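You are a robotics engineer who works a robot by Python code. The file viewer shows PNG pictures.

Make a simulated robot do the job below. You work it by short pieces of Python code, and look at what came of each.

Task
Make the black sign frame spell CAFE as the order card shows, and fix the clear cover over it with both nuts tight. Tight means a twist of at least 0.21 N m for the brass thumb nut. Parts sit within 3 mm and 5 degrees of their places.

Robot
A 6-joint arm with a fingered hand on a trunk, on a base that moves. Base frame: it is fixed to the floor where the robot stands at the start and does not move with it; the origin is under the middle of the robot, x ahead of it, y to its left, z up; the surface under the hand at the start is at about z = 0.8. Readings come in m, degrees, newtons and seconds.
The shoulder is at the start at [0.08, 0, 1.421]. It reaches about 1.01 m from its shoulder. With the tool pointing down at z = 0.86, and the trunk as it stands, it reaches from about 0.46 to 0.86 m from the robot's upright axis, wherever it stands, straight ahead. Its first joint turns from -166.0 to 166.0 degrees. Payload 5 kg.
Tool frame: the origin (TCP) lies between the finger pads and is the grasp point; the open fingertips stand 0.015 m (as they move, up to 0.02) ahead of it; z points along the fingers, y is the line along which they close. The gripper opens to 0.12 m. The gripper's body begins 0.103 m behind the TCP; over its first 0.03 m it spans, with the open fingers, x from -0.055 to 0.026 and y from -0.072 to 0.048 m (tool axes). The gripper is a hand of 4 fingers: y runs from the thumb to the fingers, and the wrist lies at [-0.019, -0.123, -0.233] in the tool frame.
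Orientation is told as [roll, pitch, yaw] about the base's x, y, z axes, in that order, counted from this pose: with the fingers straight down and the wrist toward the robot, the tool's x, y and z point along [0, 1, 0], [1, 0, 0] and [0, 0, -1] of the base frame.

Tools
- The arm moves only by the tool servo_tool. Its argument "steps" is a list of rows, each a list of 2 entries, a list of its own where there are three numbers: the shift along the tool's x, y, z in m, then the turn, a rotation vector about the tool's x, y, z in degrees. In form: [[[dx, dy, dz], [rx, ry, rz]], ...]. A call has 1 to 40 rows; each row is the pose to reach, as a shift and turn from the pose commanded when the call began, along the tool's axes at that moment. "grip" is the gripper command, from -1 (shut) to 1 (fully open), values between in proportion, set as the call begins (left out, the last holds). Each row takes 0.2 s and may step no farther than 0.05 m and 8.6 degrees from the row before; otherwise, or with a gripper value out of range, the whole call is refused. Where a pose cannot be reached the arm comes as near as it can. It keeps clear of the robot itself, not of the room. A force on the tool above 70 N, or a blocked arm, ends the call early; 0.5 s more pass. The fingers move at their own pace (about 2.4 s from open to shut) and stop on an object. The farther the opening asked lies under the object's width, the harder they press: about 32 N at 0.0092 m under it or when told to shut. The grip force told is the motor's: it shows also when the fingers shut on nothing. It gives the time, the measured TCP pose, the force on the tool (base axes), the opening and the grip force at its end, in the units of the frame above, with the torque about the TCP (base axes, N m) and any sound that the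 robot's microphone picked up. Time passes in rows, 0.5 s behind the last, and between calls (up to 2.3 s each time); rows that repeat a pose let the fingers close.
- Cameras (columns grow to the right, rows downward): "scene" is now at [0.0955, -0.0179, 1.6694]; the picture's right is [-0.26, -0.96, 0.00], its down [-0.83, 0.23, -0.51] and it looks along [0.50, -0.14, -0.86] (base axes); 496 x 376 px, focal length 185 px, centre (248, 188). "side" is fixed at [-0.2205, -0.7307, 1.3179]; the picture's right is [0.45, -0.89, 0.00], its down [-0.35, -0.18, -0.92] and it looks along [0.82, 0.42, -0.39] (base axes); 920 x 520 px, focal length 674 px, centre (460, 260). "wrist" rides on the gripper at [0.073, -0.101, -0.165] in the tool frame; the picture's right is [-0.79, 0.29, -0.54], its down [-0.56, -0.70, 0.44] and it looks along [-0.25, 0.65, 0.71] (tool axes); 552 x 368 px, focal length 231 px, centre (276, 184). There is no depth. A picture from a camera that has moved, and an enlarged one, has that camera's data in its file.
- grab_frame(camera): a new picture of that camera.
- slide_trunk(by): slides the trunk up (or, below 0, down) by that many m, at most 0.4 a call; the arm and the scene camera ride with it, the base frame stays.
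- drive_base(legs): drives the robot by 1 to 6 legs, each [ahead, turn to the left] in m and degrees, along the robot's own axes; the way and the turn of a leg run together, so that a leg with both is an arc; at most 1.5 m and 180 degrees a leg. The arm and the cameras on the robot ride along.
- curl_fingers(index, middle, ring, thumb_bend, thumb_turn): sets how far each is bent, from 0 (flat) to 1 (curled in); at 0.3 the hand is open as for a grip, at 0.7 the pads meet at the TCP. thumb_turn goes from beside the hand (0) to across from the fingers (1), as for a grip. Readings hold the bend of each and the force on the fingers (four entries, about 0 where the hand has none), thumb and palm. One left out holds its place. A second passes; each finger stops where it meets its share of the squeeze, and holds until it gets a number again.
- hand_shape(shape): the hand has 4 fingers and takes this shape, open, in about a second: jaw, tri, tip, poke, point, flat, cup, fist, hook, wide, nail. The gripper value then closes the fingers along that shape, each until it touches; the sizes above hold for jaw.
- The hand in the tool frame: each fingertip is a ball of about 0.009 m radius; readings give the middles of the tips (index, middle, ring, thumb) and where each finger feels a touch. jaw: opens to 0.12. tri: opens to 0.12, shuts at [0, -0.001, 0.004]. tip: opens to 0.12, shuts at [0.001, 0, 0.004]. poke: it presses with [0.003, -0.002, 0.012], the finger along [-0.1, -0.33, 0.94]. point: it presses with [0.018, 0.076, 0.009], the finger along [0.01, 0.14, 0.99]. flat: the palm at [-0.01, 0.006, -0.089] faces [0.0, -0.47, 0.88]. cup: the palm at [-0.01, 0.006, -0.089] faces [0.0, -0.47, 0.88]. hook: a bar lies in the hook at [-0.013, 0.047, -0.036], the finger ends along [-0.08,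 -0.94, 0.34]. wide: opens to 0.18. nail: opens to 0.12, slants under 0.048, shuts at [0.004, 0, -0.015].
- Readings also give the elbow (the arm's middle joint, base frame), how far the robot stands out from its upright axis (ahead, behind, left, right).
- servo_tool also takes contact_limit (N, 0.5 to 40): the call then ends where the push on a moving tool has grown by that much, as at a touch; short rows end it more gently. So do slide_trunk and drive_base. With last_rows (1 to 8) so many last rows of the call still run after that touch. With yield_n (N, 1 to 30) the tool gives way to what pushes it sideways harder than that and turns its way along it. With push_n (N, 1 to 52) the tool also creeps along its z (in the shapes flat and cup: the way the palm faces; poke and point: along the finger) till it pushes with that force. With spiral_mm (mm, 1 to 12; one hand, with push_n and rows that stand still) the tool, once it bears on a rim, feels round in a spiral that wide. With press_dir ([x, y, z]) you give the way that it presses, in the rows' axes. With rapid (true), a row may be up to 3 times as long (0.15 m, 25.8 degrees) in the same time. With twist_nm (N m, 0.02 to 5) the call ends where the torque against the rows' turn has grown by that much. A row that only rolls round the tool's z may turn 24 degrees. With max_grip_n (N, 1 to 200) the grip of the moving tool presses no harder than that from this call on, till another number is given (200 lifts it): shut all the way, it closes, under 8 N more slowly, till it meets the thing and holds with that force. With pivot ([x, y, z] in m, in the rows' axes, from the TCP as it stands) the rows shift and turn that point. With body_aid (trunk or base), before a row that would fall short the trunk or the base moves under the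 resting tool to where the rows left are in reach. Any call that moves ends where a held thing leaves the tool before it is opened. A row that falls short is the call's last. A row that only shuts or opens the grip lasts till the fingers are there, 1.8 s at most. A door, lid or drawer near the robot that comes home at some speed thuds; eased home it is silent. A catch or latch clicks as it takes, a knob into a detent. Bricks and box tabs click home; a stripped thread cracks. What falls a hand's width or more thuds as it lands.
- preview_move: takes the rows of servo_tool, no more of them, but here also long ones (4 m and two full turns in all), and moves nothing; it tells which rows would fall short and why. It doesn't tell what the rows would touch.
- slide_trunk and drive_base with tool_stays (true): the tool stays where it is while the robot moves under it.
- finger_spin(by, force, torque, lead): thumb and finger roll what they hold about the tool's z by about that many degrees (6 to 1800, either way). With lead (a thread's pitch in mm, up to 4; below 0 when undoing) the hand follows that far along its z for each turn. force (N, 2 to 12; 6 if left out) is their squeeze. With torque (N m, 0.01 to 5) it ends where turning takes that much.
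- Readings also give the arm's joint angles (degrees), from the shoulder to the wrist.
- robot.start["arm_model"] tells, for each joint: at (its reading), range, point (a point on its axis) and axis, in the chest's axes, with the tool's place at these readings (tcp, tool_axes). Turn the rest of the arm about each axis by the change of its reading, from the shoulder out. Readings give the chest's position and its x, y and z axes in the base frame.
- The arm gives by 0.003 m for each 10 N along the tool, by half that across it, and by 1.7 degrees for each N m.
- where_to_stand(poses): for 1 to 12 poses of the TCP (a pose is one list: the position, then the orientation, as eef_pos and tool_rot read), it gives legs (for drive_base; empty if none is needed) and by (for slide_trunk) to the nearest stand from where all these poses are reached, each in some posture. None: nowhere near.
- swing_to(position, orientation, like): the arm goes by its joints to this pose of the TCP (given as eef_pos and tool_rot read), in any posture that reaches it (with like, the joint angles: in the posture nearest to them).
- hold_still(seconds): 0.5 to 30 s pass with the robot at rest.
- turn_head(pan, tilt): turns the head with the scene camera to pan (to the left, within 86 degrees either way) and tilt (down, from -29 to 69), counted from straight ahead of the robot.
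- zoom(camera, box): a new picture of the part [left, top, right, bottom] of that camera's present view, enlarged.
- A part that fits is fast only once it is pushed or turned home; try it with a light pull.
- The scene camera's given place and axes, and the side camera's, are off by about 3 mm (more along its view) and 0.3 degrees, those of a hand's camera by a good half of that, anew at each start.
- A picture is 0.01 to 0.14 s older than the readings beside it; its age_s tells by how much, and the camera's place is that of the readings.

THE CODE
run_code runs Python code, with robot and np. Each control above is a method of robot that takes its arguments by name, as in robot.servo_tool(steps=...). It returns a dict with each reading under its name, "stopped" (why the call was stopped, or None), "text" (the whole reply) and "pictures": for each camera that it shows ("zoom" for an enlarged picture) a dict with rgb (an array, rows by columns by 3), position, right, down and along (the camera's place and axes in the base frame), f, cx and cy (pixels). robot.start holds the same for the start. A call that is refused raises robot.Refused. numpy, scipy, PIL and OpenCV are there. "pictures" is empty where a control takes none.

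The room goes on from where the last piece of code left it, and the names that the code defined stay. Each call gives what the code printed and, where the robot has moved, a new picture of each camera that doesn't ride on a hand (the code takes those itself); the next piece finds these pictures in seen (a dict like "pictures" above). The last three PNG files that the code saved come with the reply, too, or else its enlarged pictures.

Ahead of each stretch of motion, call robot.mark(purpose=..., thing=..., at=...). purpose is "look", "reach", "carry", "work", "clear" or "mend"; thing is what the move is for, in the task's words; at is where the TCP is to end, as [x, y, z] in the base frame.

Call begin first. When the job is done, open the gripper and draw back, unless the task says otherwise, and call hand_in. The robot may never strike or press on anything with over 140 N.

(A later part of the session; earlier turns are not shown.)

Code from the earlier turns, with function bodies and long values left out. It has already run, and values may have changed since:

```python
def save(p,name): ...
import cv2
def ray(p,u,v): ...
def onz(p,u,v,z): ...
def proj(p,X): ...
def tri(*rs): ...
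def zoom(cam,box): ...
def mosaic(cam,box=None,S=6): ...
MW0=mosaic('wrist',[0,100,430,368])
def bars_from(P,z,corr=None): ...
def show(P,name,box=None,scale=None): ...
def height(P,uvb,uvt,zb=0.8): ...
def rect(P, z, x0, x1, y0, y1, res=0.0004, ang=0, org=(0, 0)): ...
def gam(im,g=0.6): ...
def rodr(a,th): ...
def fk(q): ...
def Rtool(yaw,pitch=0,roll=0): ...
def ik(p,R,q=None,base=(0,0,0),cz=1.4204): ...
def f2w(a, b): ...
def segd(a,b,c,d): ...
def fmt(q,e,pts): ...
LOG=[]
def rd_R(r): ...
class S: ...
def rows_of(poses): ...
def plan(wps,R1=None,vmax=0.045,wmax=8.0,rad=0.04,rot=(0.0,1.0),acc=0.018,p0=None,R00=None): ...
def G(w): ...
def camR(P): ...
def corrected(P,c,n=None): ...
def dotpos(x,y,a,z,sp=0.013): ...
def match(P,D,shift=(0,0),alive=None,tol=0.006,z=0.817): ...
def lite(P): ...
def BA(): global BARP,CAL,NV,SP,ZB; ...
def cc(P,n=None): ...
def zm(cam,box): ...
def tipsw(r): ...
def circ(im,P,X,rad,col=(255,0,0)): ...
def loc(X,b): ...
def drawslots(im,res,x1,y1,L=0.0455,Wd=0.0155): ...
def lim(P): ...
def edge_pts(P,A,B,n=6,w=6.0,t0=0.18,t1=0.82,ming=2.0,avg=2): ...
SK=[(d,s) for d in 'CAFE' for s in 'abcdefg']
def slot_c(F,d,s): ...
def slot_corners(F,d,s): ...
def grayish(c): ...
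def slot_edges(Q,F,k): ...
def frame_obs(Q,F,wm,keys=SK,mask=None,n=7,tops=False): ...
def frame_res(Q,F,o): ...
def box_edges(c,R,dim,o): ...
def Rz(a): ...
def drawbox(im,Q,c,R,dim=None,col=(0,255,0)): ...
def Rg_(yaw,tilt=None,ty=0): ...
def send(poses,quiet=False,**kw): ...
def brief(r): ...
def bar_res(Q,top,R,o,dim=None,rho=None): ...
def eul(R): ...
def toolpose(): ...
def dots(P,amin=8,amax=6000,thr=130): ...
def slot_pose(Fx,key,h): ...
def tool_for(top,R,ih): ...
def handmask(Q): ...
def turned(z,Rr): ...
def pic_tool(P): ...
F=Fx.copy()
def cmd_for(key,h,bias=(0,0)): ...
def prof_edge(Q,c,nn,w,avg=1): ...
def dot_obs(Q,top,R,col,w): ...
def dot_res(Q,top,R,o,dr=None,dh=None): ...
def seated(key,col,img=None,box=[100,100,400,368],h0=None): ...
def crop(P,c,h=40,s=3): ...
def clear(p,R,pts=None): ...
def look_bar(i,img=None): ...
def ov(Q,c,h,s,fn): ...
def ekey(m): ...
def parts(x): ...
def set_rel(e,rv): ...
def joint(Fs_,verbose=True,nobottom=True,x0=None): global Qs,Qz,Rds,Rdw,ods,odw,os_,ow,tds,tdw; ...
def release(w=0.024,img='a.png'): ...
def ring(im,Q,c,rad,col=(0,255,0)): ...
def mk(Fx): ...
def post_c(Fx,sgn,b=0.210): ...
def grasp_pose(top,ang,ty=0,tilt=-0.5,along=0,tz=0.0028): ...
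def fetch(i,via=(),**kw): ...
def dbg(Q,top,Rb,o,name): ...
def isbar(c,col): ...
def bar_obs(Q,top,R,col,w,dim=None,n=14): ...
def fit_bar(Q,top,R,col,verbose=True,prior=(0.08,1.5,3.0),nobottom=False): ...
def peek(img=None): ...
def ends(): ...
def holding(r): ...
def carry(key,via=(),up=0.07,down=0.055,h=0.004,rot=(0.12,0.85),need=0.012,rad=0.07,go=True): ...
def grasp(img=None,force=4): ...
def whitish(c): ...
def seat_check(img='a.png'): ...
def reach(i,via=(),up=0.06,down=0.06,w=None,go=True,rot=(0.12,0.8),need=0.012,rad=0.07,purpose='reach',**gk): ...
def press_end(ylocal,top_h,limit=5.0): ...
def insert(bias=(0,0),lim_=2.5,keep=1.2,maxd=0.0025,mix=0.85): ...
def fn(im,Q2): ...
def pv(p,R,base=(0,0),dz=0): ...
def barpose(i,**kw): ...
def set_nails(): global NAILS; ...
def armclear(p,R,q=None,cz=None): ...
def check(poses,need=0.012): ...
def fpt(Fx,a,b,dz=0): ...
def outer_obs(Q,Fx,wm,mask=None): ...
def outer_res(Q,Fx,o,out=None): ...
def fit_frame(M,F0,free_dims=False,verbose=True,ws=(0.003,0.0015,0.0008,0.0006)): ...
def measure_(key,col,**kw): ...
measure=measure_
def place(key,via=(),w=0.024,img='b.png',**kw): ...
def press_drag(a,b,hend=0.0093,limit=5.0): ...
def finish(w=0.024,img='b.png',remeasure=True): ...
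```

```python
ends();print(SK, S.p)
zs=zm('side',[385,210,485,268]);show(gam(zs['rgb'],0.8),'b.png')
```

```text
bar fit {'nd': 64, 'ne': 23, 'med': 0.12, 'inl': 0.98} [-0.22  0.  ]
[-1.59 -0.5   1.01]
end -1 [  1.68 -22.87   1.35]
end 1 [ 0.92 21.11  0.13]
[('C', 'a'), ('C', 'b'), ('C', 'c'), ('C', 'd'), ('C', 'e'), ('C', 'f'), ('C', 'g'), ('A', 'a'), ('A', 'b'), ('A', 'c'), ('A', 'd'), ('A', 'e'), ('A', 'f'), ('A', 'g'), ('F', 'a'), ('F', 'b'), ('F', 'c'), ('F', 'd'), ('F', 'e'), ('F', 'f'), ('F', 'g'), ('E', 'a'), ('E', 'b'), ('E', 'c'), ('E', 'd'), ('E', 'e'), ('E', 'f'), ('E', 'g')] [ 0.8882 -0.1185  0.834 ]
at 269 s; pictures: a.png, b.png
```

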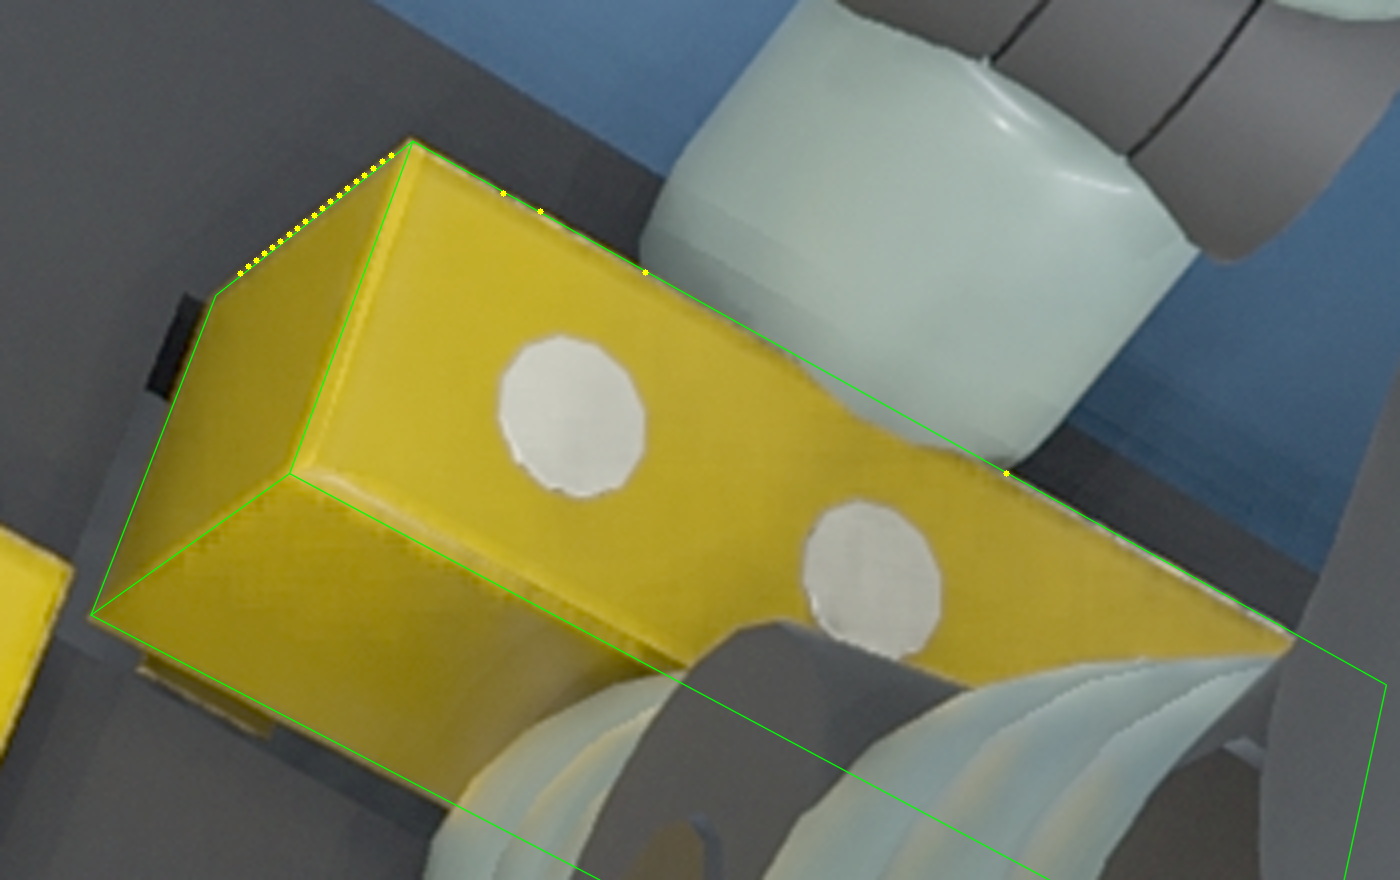

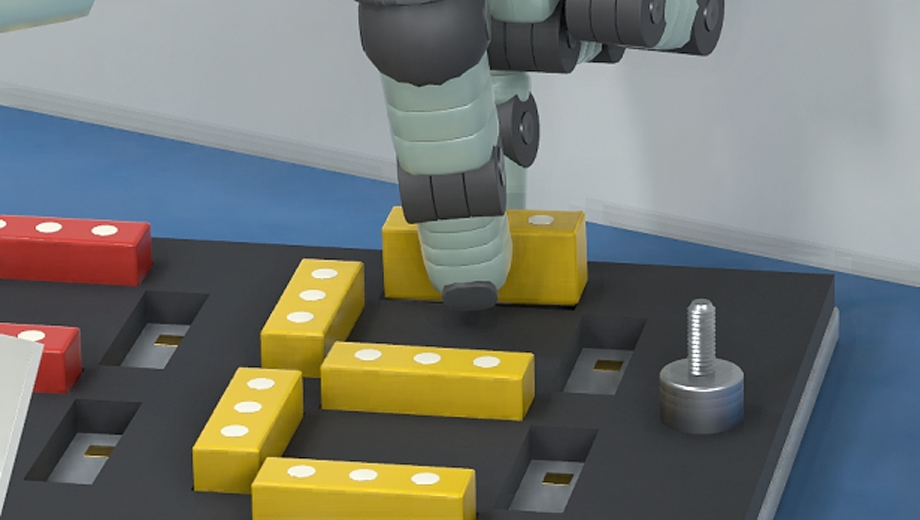

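```python
measure(S.key,S.col)
print(S.m['e'])
```

```text
frame fit {'n': 50, 'no': 16, 'med': 0.04, 'inl': 1.0} d mm [-0.82 -1.01 -0.22] deg [ 0.03 -0.01  0.01]
bar fit {'nd': 64, 'ne': 45, 'med': 0.17, 'inl': 0.86} [-0.07 -0.02]
in hand [ 0.06 -1.12  3.34] [-0.4   1.69  3.57] | bar vs slot mm [ 1.05 -0.69  0.61] [-0.82  0.62  1.39] | true-cmd [ 0.43  0.71 -0.  ]
[ 0.0011 -0.0007  0.0006]
at 269 s; pictures: 1239_zoom.png, 1240_zoom.png, 1241_zoom.png
```

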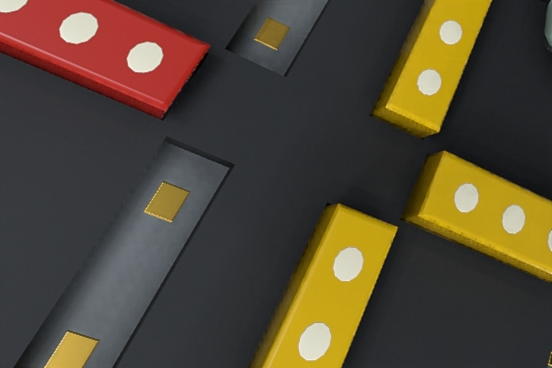

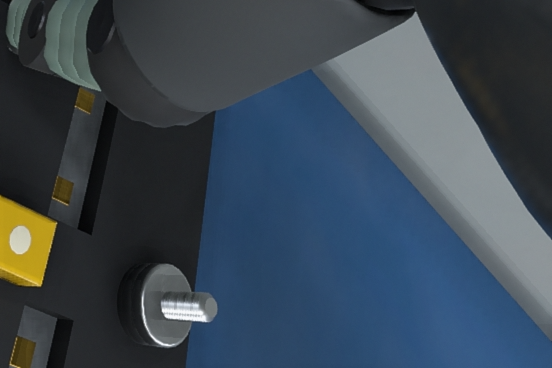

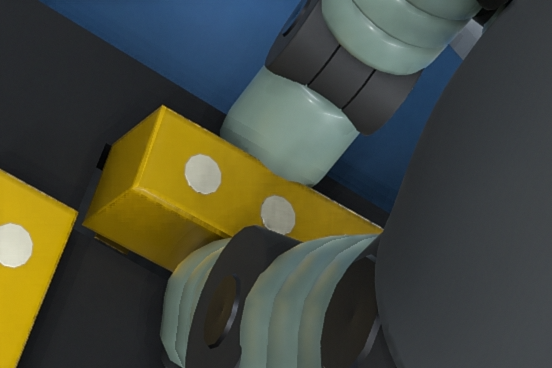

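```python
robot.mark(purpose='mend',thing='yellow bar',at=list(map(float,S.p-[0,0,0.002])))
S.neu=np.array([0.0004,0.0007])
set_nails();r=insert(bias=(-0.0001,0.0002))
e,sl=peek('b.png');ends()
```

```text
end height -1.91
STOP: stopped in row 5: the force on the tool changed by as much as was asked; the commanded pose now lies on the row's line, as far along as the tool got
t 270.9 pos [0.8878, -0.1179, 0.8335] rot [0.2, -1.3, 14.6] F [0.1, -0.1, 0.4] w 0.0068 gf 3.8 ff [4.1, 0.1, 0.1, 0.1, 4.2, 0.0] err [-0.4  0.6 -0.5] cz 1.4134 [[0.0014, 0.006, 0.0053], None, None, [0.001, -0.0079, 0.0044]] 
inserted: bar vs slot mm [ 0.45  0.34 -0.7 ] [-0.42  0.37  0.38] dot slip px [array([-0.3, -0.2])] true-cmd [-0.68  1.15 -1.31]
bar fit {'nd': 64, 'ne': 20, 'med': 0.1, 'inl': 1.0} [-0.24  0.  ]
[-0.83 -0.73 -0.21]
end -1 [  0.6  -21.8   -0.31]
end 1 [ 0.77 22.2  -0.95]
at 271 s; pictures: scene, side, b.png, a.png
```

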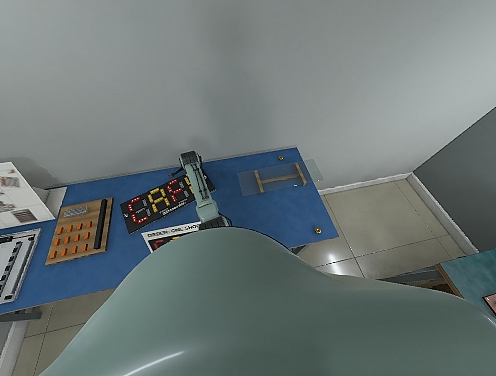

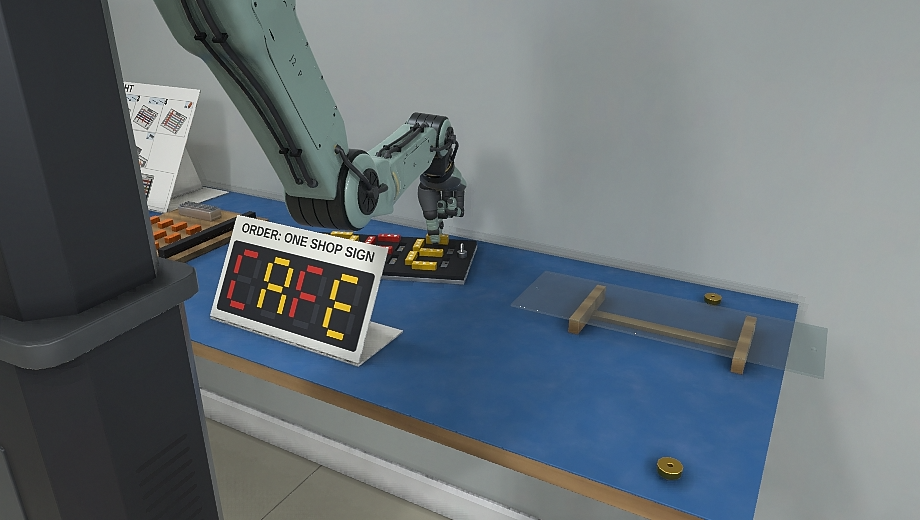

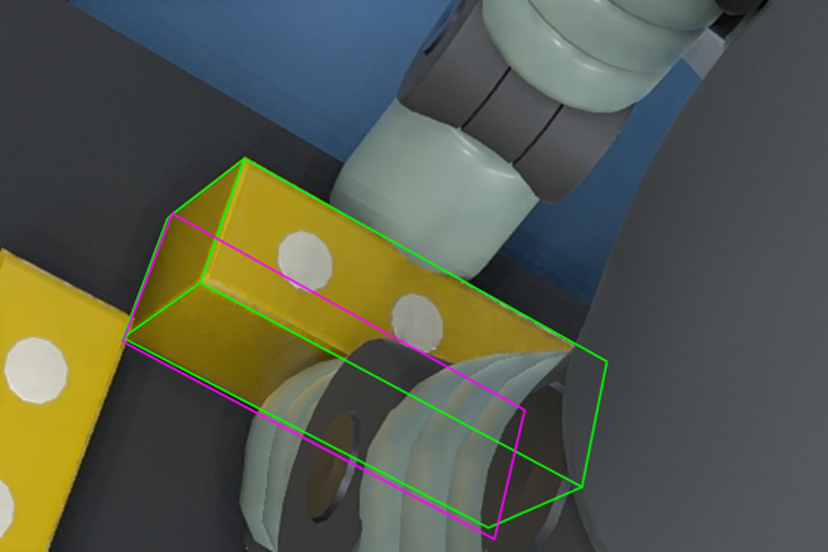

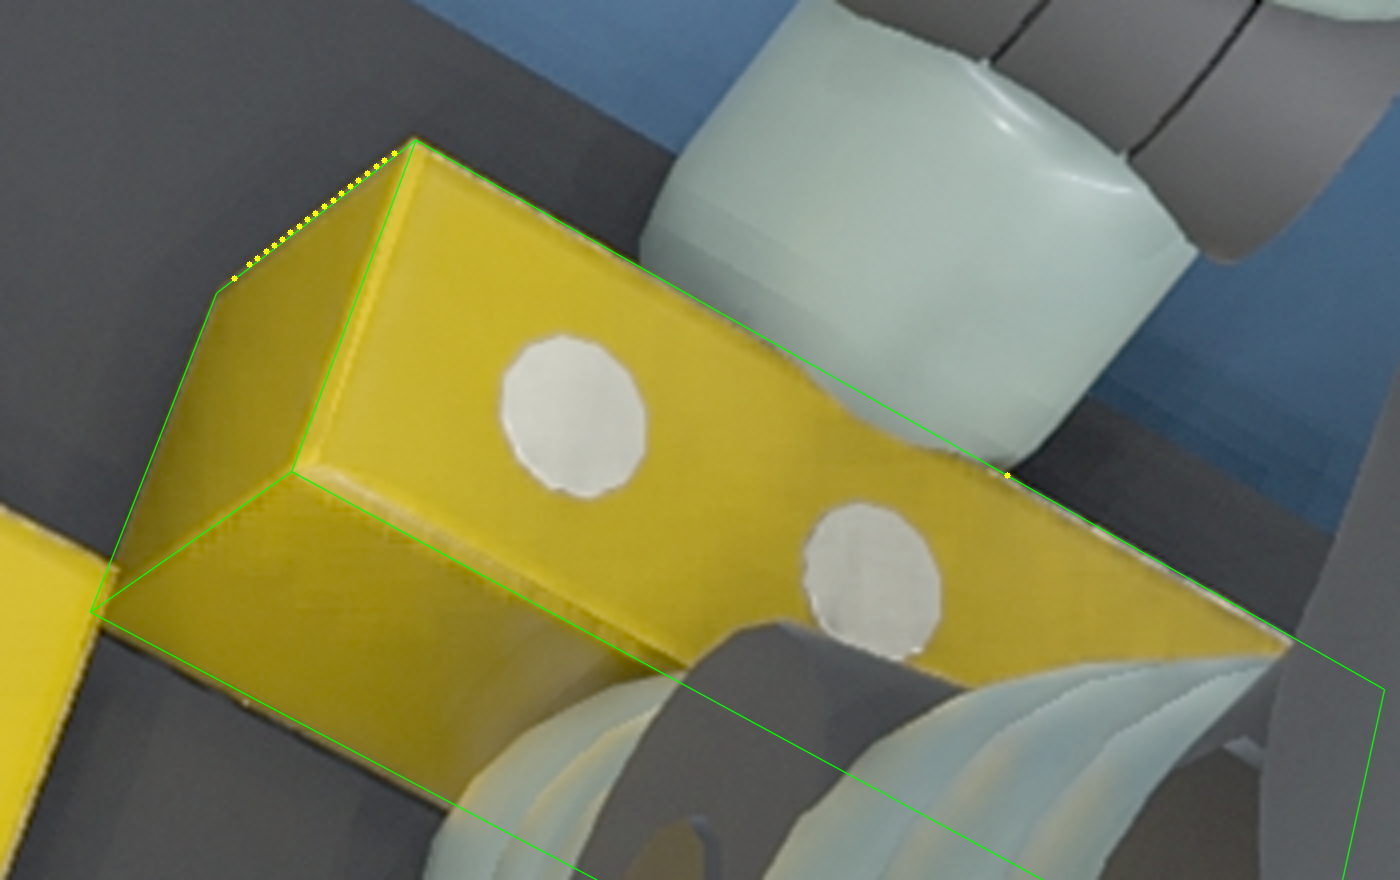

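```python
S.p=S.p+[0,0,-0.001]
Rd=slot_pose(F,S.key,0)[1]
r=send([(S.p+Rd@[-0.0008,0,-0.0002],S.R),(S.p+Rd@[-0.0008,0,-0.0013],S.R)],contact_limit=3)
e,sl=peek('b.png');ends()
```

```text
t 271.7 pos [0.8865, -0.1176, 0.8313] rot [0.2, -1.3, 14.6] F [-0.3, -0.5, -0.7] w 0.0068 gf 3.7 ff [4.0, 0.0, 0.0, 0.0, 4.2, 0.0] err [-1.   1.2 -0.4] cz 1.4134 [[0.0013, 0.0057, 0.0055], None, None, [0.0008, -0.0082, 0.0038]] 
inserted: bar vs slot mm [-0.16  0.61 -1.86] [-0.41  0.38  0.38] dot slip px [array([-0.9,  0.6])] true-cmd [-0.54  1.5  -0.16]
bar fit {'nd': 64, 'ne': 23, 'med': 0.1, 'inl': 0.99} [-0.24 -0.  ]
[-1.85 -0.29  0.19]
end -1 [ -0.05 -21.77  -0.86]
end 1 [-0.19 22.2  -2.28]
at 272 s; pictures: scene, side, b.png, a.png
```

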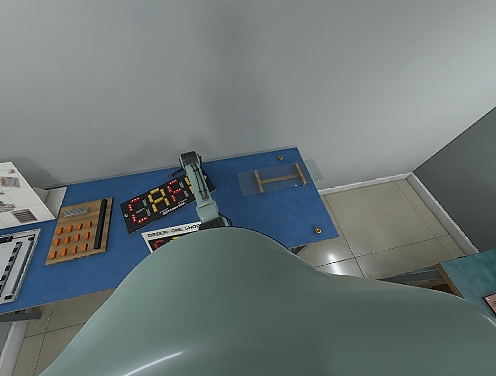

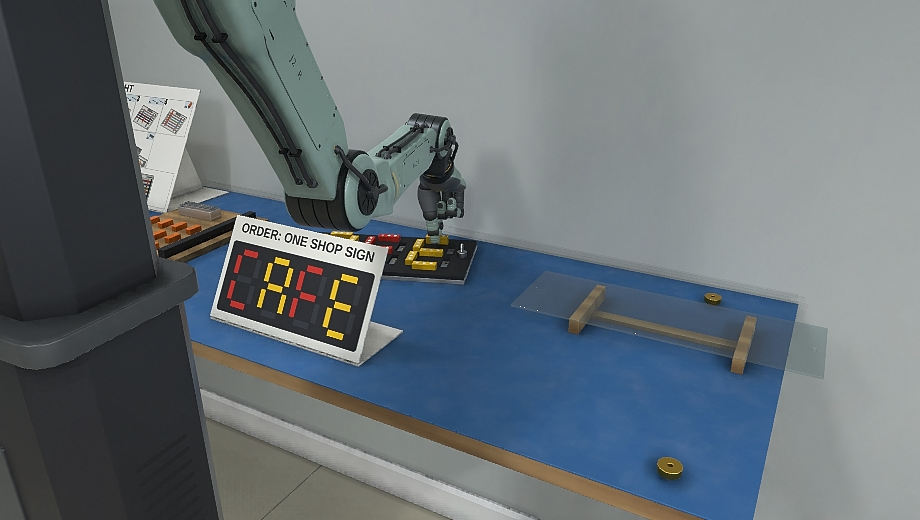

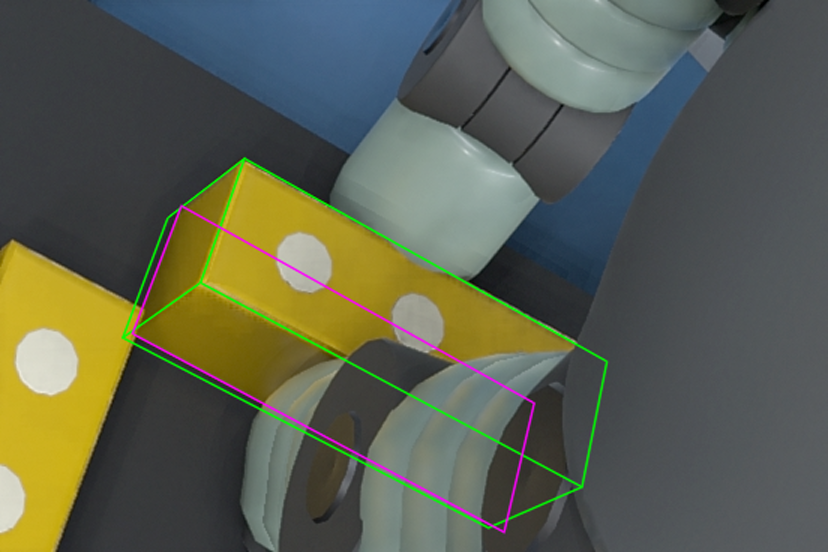

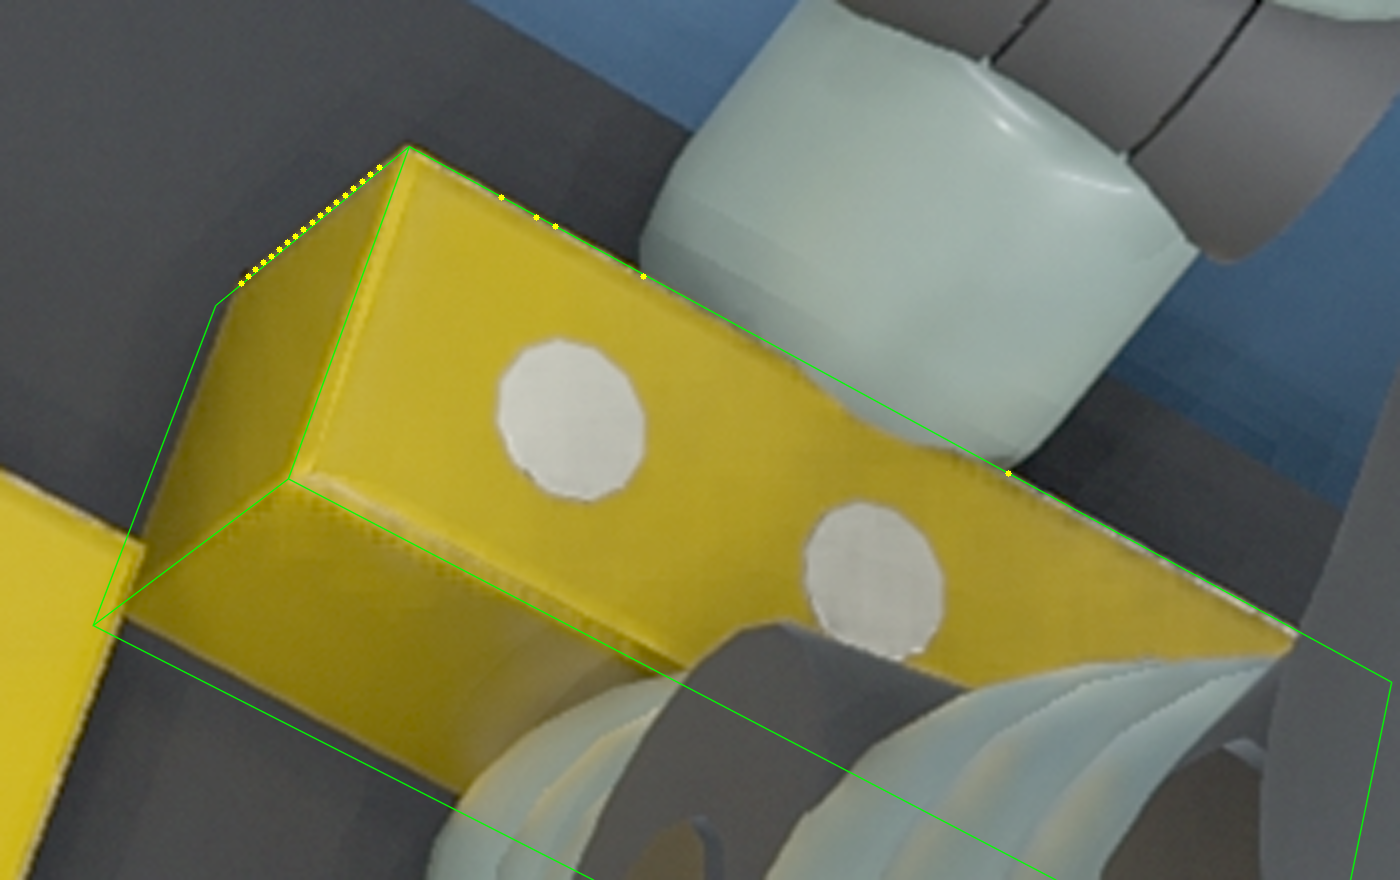

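```python
release(0.024,'a.png')
zs=zm('side',[385,210,485,268]);show(gam(zs['rgb'],0.8),'b.png')
Mw=mosaic('wrist',S=2);show(gam(Mw['rgb'],0.75),'c.png')
```

```text
t 273.1 pos [0.8864, -0.1175, 0.8314] rot [0.2, -1.3, 14.7] F [-0.07, 0.18, 0.2] w 0.0223 gf 0.0 ff [0.0, 0.0, 0.1, 0.1, 0.2, 0.0] err [-1.1  1.3 -0.3] cz 1.4134  
SEATED ('E', 'a') [array([-0.1 ,  0.47]), array([-0.12,  0.5 ]), array([-0.18,  0.5 ])]
at 273 s; pictures: scene, side, a.png, b.png, c.png
```

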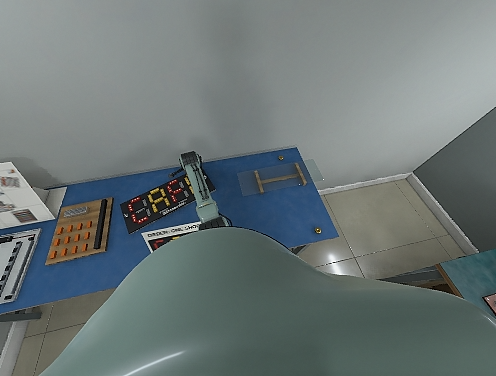

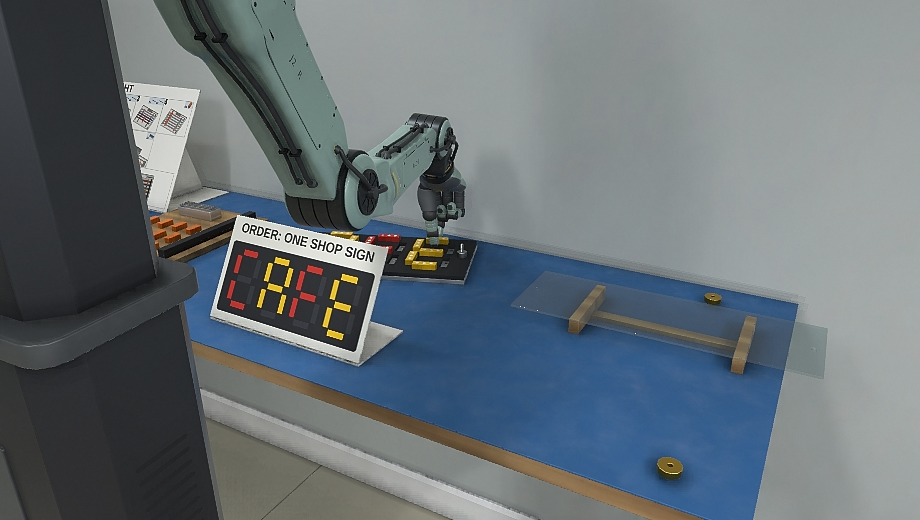

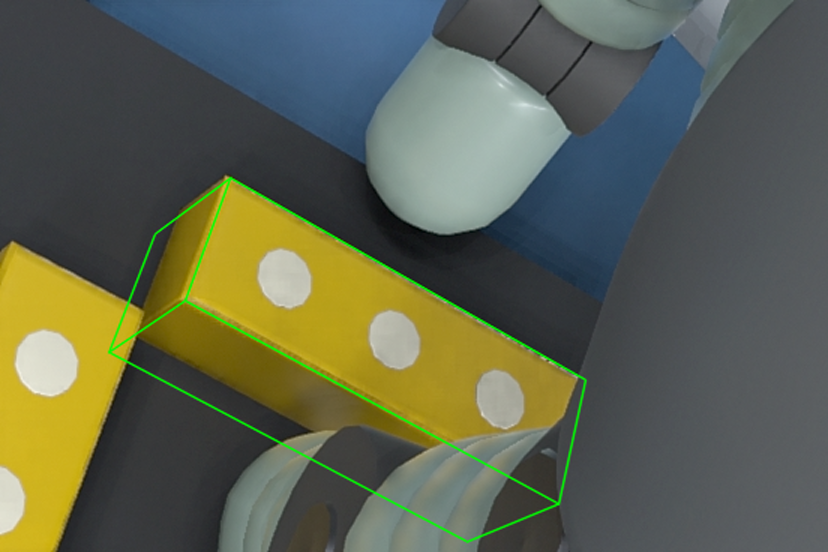

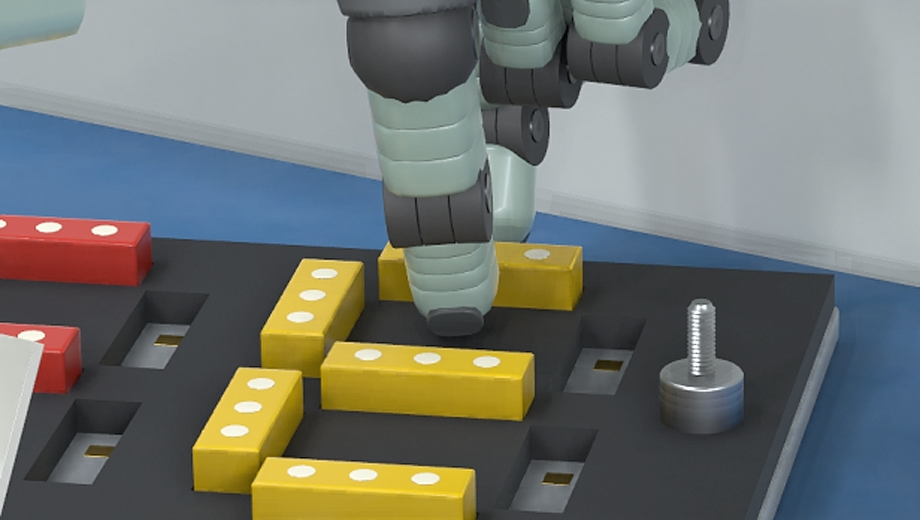

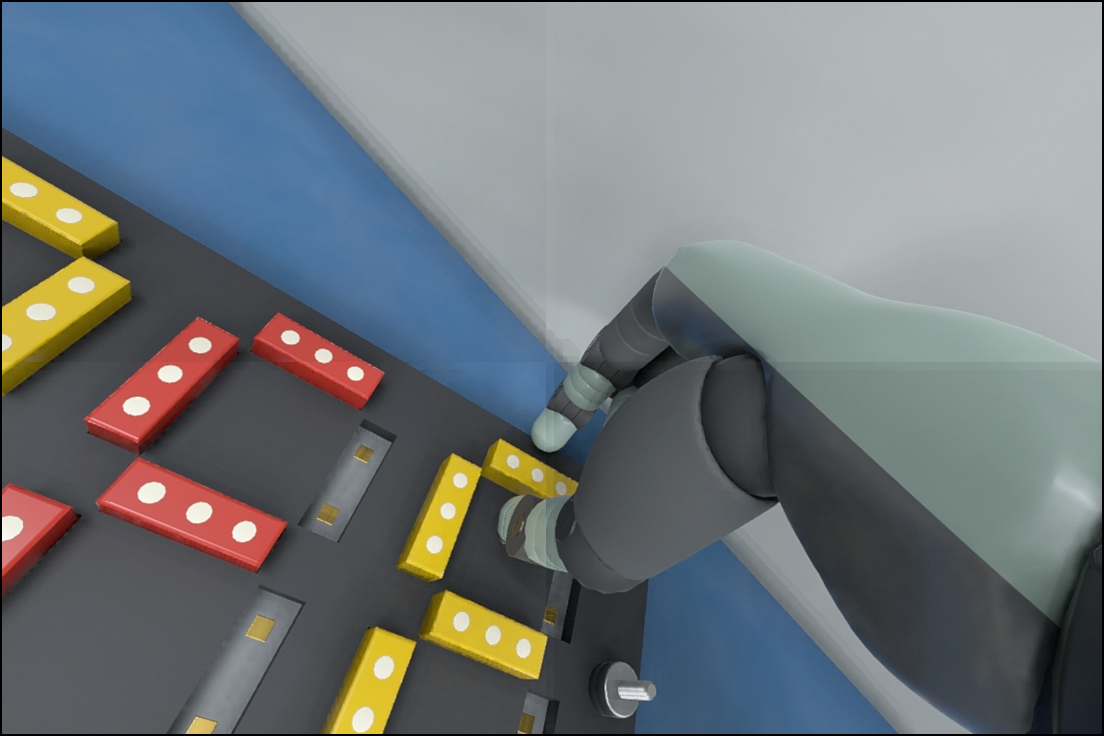

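```python
COV=dict(c=np.array([0.7429,-0.5939,0.8272]),yaw=np.radians(-1.6))
S.off=np.array([0,0,0.0])
Rg=Rg_(-1.6,0)
pg=COV['c']+Rz(COV['yaw'])@[0,0.006,0.045]
poses=plan([S.p+[0,0,0.08],pg+[0,0,0.03],pg],Rg,rad=0.07,rot=(0.12,0.85))
assert check(poses)
robot.mark(purpose='reach',thing='clear cover',at=list(map(float,pg-[0,0,0.052])))
r=send(poses,grip=1,max_grip_n=20)
r=robot.hand_shape(shape='wide');S.r=r;print(r['text'])
Mw=mosaic('wrist',S=2);show(gam(Mw['rgb'],0.8),'c.png')
zs=zm('side',[520,170,780,350]);show(zs['rgb'],'b.png')
```

```text
rows 15 ik 0.0000 forearm-card 0.099 hand-card 0.194 cam j6min -79 j4min 70 dq 6 every row is in reach
t 276.5 pos [0.7314, -0.584, 0.8723] rot [0.1, -0.2, -2.7] F [-0.3, 0.7, 0.2] w 0.1088 gf 0.2 ff [0.0, 0.1, 0.0, 0.0, 0.1, 0.1] err [-11.7   3.9   0.1] cz 1.4134  
time_s: 277.6
eef_pos: [0.7316, -0.584, 0.8726]
tool_rot: [0.0, -0.3, -2.7]
force: [-0.1, -0.7, 0.3]
torque: [0.01, -0.03, -0.01]
gripper_width: 0.1792
grip_force: 0.1
shape: wide
bend: [0.15, 0.2, 0.18, 0.0, 1.0]
finger forces: [0.1, 0.1, 0.1, 0.1, 0.0, 0.1]
fingertips: [[0.0081, 0.0981, -0.0194], [-0.0155, 0.092, -0.0154], [-0.0358, 0.0907, -0.0188], [-0.0001, -0.1006, -0.0196]]
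joint angles: [41.4, 21.5, 0.0, 84.3, 22.6, -75.9, -37.6]
elbow: [0.3515, -0.3772, 1.0518]
trunk travel left (down, up): [-0.693, 0.147]
robot x, y, heading: [0.1321, -0.2582, 0.9]
stands out: [0.708, 0.296, 0.338, 0.404]
chest position: [0.1307, -0.2586, 1.4134]
chest axes: [[0.9999, 0.0139, -0.0001], [-0.0139, 0.9999, 0.0001], [0.0001, -0.0001, 1.0]]
head pan, tilt: [-15.3, 59.1]
at 278 s; pictures: scene, side, c.png, b.png
```

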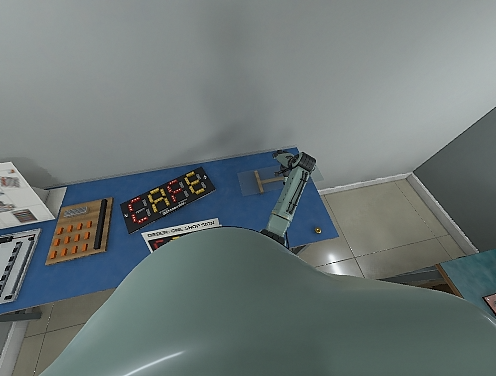

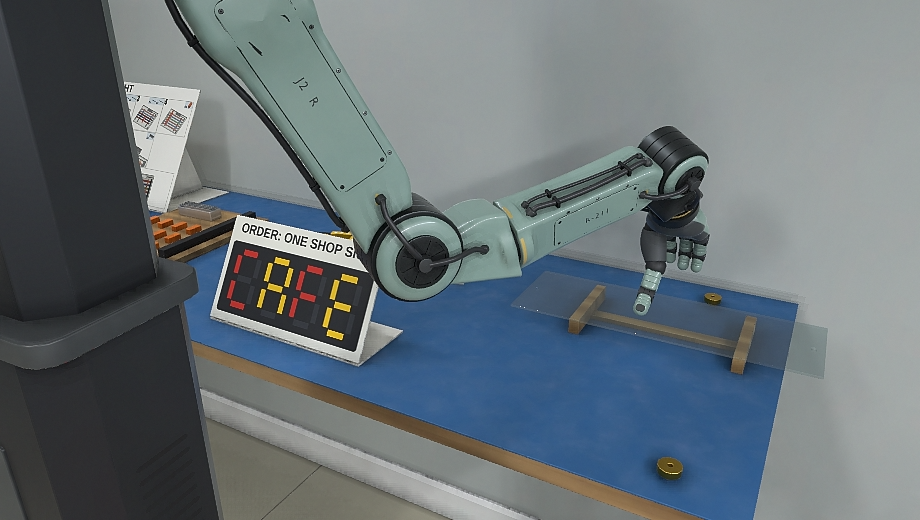

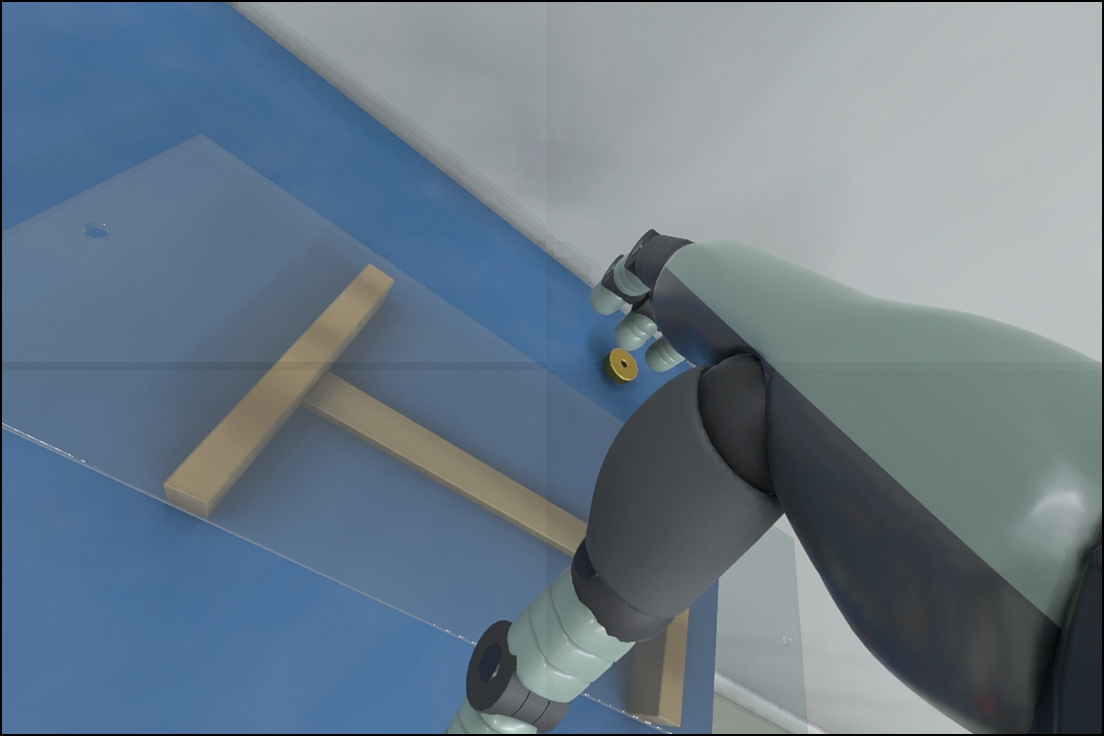

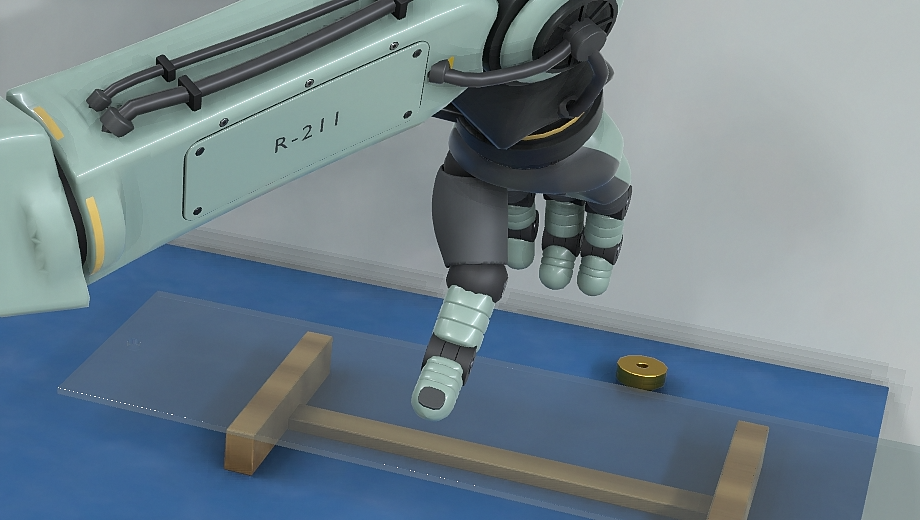

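```python
S.p=np.array([0.7315,-0.584,0.8724]);S.R=Rtool(-2.7,-0.25,0.05);S.off=np.zeros(3)
Mw=mosaic('wrist',S=3);Qw=cc(Mw);tp,tR=pic_tool(Mw)
def profile(Q,tp,tR,x,yr=(-0.13,0.13),zr=(-0.13,0.03),res=0.0002,tips=None):
    ys=np.arange(*yr,res);zs_=np.arange(*zr,res);Z,Y=np.meshgrid(zs_,ys,indexing='ij')
    W=tp+np.stack([np.full_like(Y,x),Y,Z],-1)@tR.T
    uv=proj(Q,W).astype(np.float32)-0.5;im=cv2.remap(gam(Q['rgb'],0.75),uv[...,0],uv[...,1],cv2.INTER_LINEAR).copy()
    for y in np.arange(-0.12,0.121,0.02): cv2.line(im,(int((y-yr[0])/res),0),(int((y-yr[0])/res),im.shape[0]),(255,255,0) if abs(y)<1e-6 else (90,90,90),1)
    for z_ in np.arange(-0.12,0.021,0.02): cv2.line(im,(0,int((z_-zr[0])/res)),(im.shape[1],int((z_-zr[0])/res)),(255,255,0) if abs(z_)<1e-6 else (90,90,90),1)
    for t in (tips or []): cv2.circle(im,(int((t[1]-yr[0])/res),int((t[2]-zr[0])/res)),int(0.009/res),(255,0,0),1)
    return im
T=S.r['fingertips']
show(profile(Qw,tp,tR,0.0,tips=[T[3]]),'a.png');show(profile(Qw,tp,tR,0.008,tips=[T[0]]),'b.png')
zs=zm('side',[590,230,740,330]);show(zs['rgb'],'c.png')
```

```text
at 278 s; pictures: a.png, b.png, c.png
```

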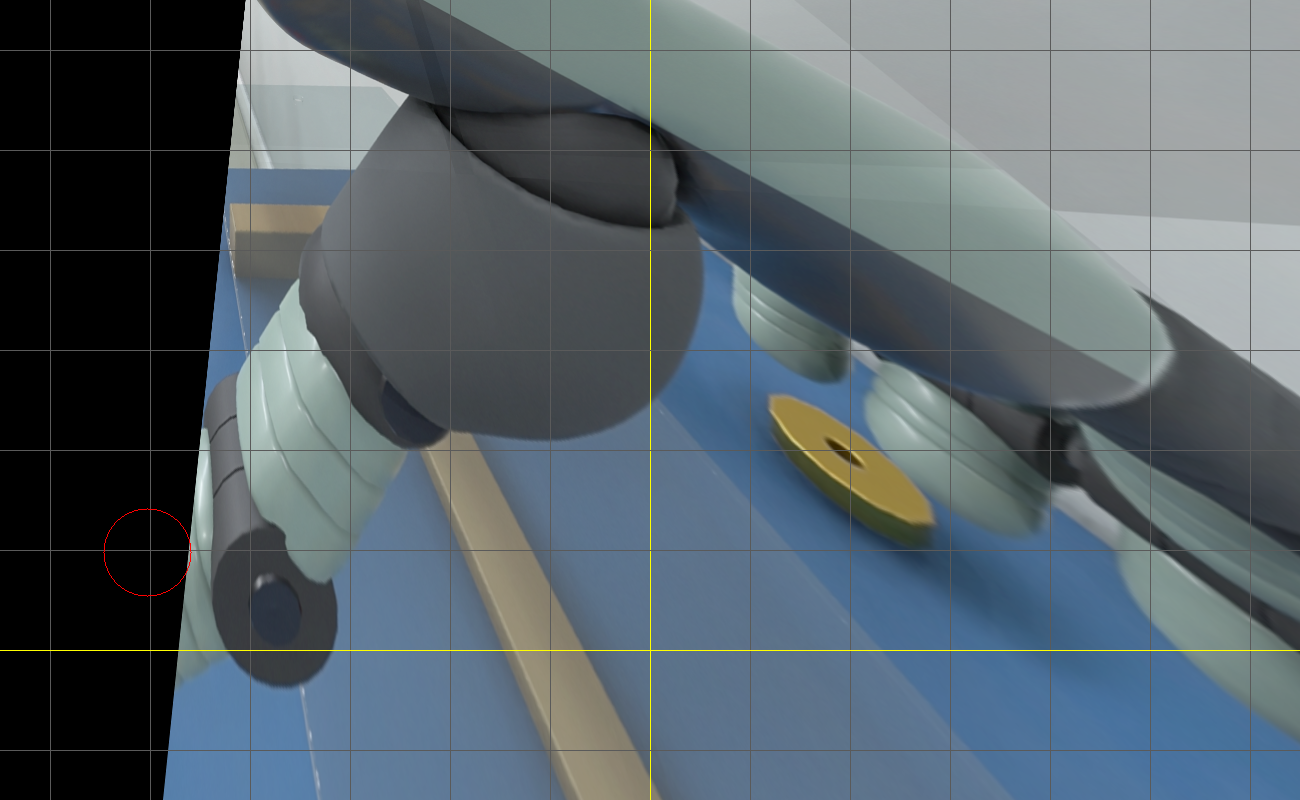

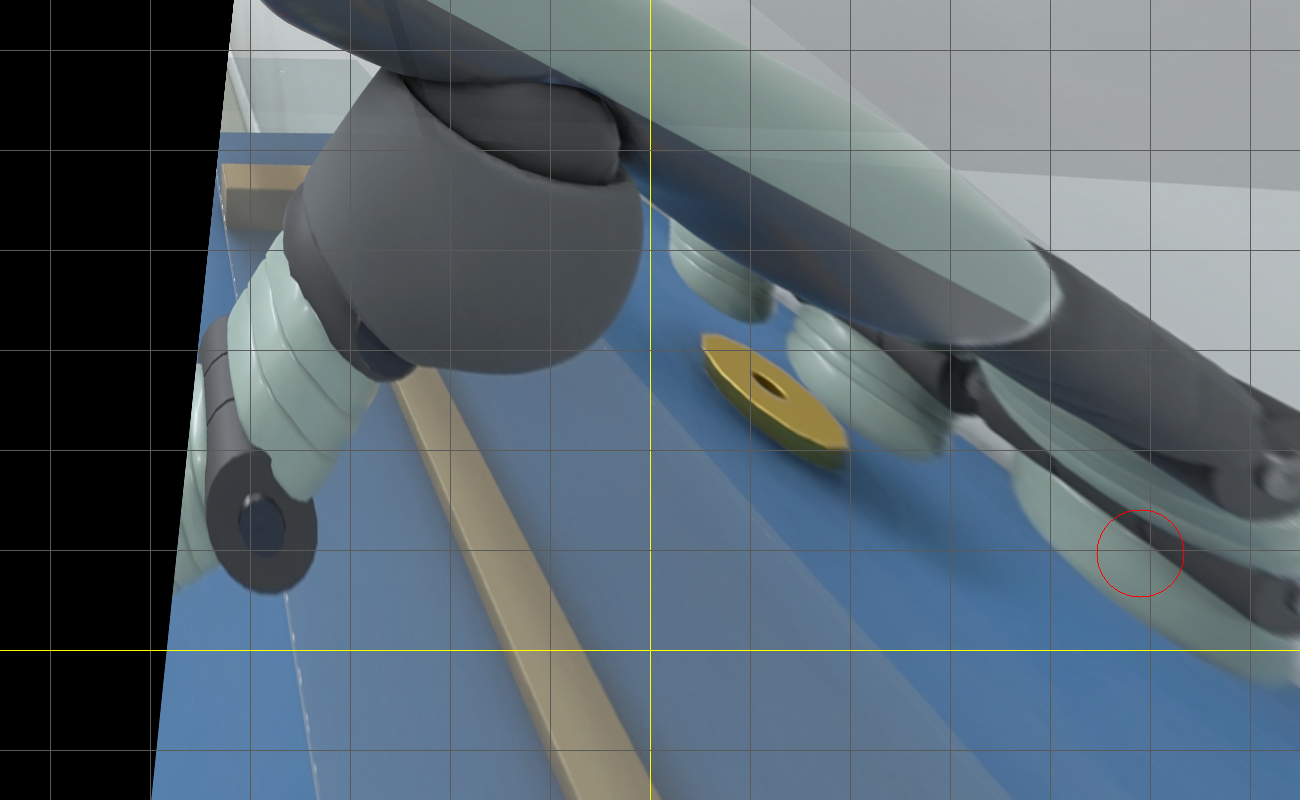

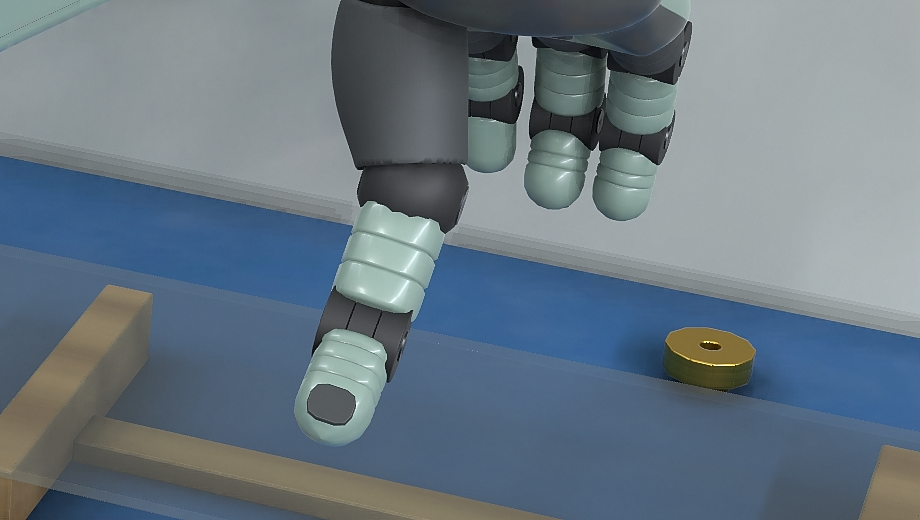

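```python
print(robot.start['fingertips'],robot.start['bend'],robot.start['gripper_width'])
Q0_=cc(MW0);tp0,tR0=pic_tool(MW0)
show(gam(MW0['rgb'],0.75),'a.png',scale=1100/MW0['rgb'].shape[1])
show(profile(Q0_,tp0,tR0,0.011,tips=[robot.start['fingertips'][3]]),'b.png')
show(profile(Qw,tp,tR,0.011,tips=[T[3]]),'c.png')
for p_,R_,r_ in LOG[-8:]: print(r_['gripper_width'],r_['bend'],r_['fingertips'])
```

```text
[[0.0079, 0.0678, 0.0041], [-0.0137, 0.0693, 0.0049], [-0.0363, 0.0691, 0.0003], [0.0004, -0.0689, 0.0022]] [0.3, 0.3, 0.3, 0.3, 0.97] 0.1194
0.0243 [0.61, 0.93, 0.95, 0.62, 1.0] [[0.0015, 0.0212, 0.0049], [-0.0115, -0.0049, -0.0545], [-0.0329, -0.0085, -0.0659], [-0.0005, -0.0218, 0.0036]]
0.0097 [0.66, 0.97, 0.99, 0.66, 1.0] [[0.0029, 0.0134, 0.0046], [-0.0109, -0.0047, -0.0626], [-0.0332, -0.0078, -0.0733], [0.0001, -0.0164, 0.0032]]
0.0084 [0.66, 0.98, 1.0, 0.66, 1.0] [[0.0029, 0.0134, 0.0046], [-0.0111, -0.0041, -0.0646], [-0.0331, -0.0062, -0.074], [0.0009, -0.0158, 0.0029]]
0.0069 [0.66, 0.98, 1.0, 0.67, 1.0] [[0.0021, 0.0129, 0.0055], [-0.0111, -0.0041, -0.0646], [-0.0331, -0.0062, -0.074], [0.0001, -0.0169, 0.0041]]
0.0068 [0.66, 0.98, 1.0, 0.67, 1.0] [[0.0021, 0.0129, 0.0055], [-0.0111, -0.0041, -0.0646], [-0.0331, -0.0062, -0.074], [0.0001, -0.0169, 0.0041]]
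0.0068 [0.66, 0.98, 1.0, 0.67, 1.0] [[0.0021, 0.0129, 0.0055], [-0.0111, -0.0041, -0.0646], [-0.0331, -0.0062, -0.074], [0.0001, -0.0169, 0.0041]]
0.0223 [0.6, 0.94, 0.95, 0.62, 1.0] [[0.0014, 0.0213, 0.0061], [-0.0111, -0.0049, -0.0566], [-0.0327, -0.0079, -0.0659], [0.0003, -0.024, 0.0038]]
0.1088 [0.31, 0.93, 0.95, 0.34, 0.98] [[-0.0003, 0.0679, 0.0033], [-0.0126, -0.0042, -0.0557], [-0.0327, -0.0079, -0.0659], [0.0001, -0.0703, 0.0022]]
at 278 s; pictures: a.png, b.png, c.png
```

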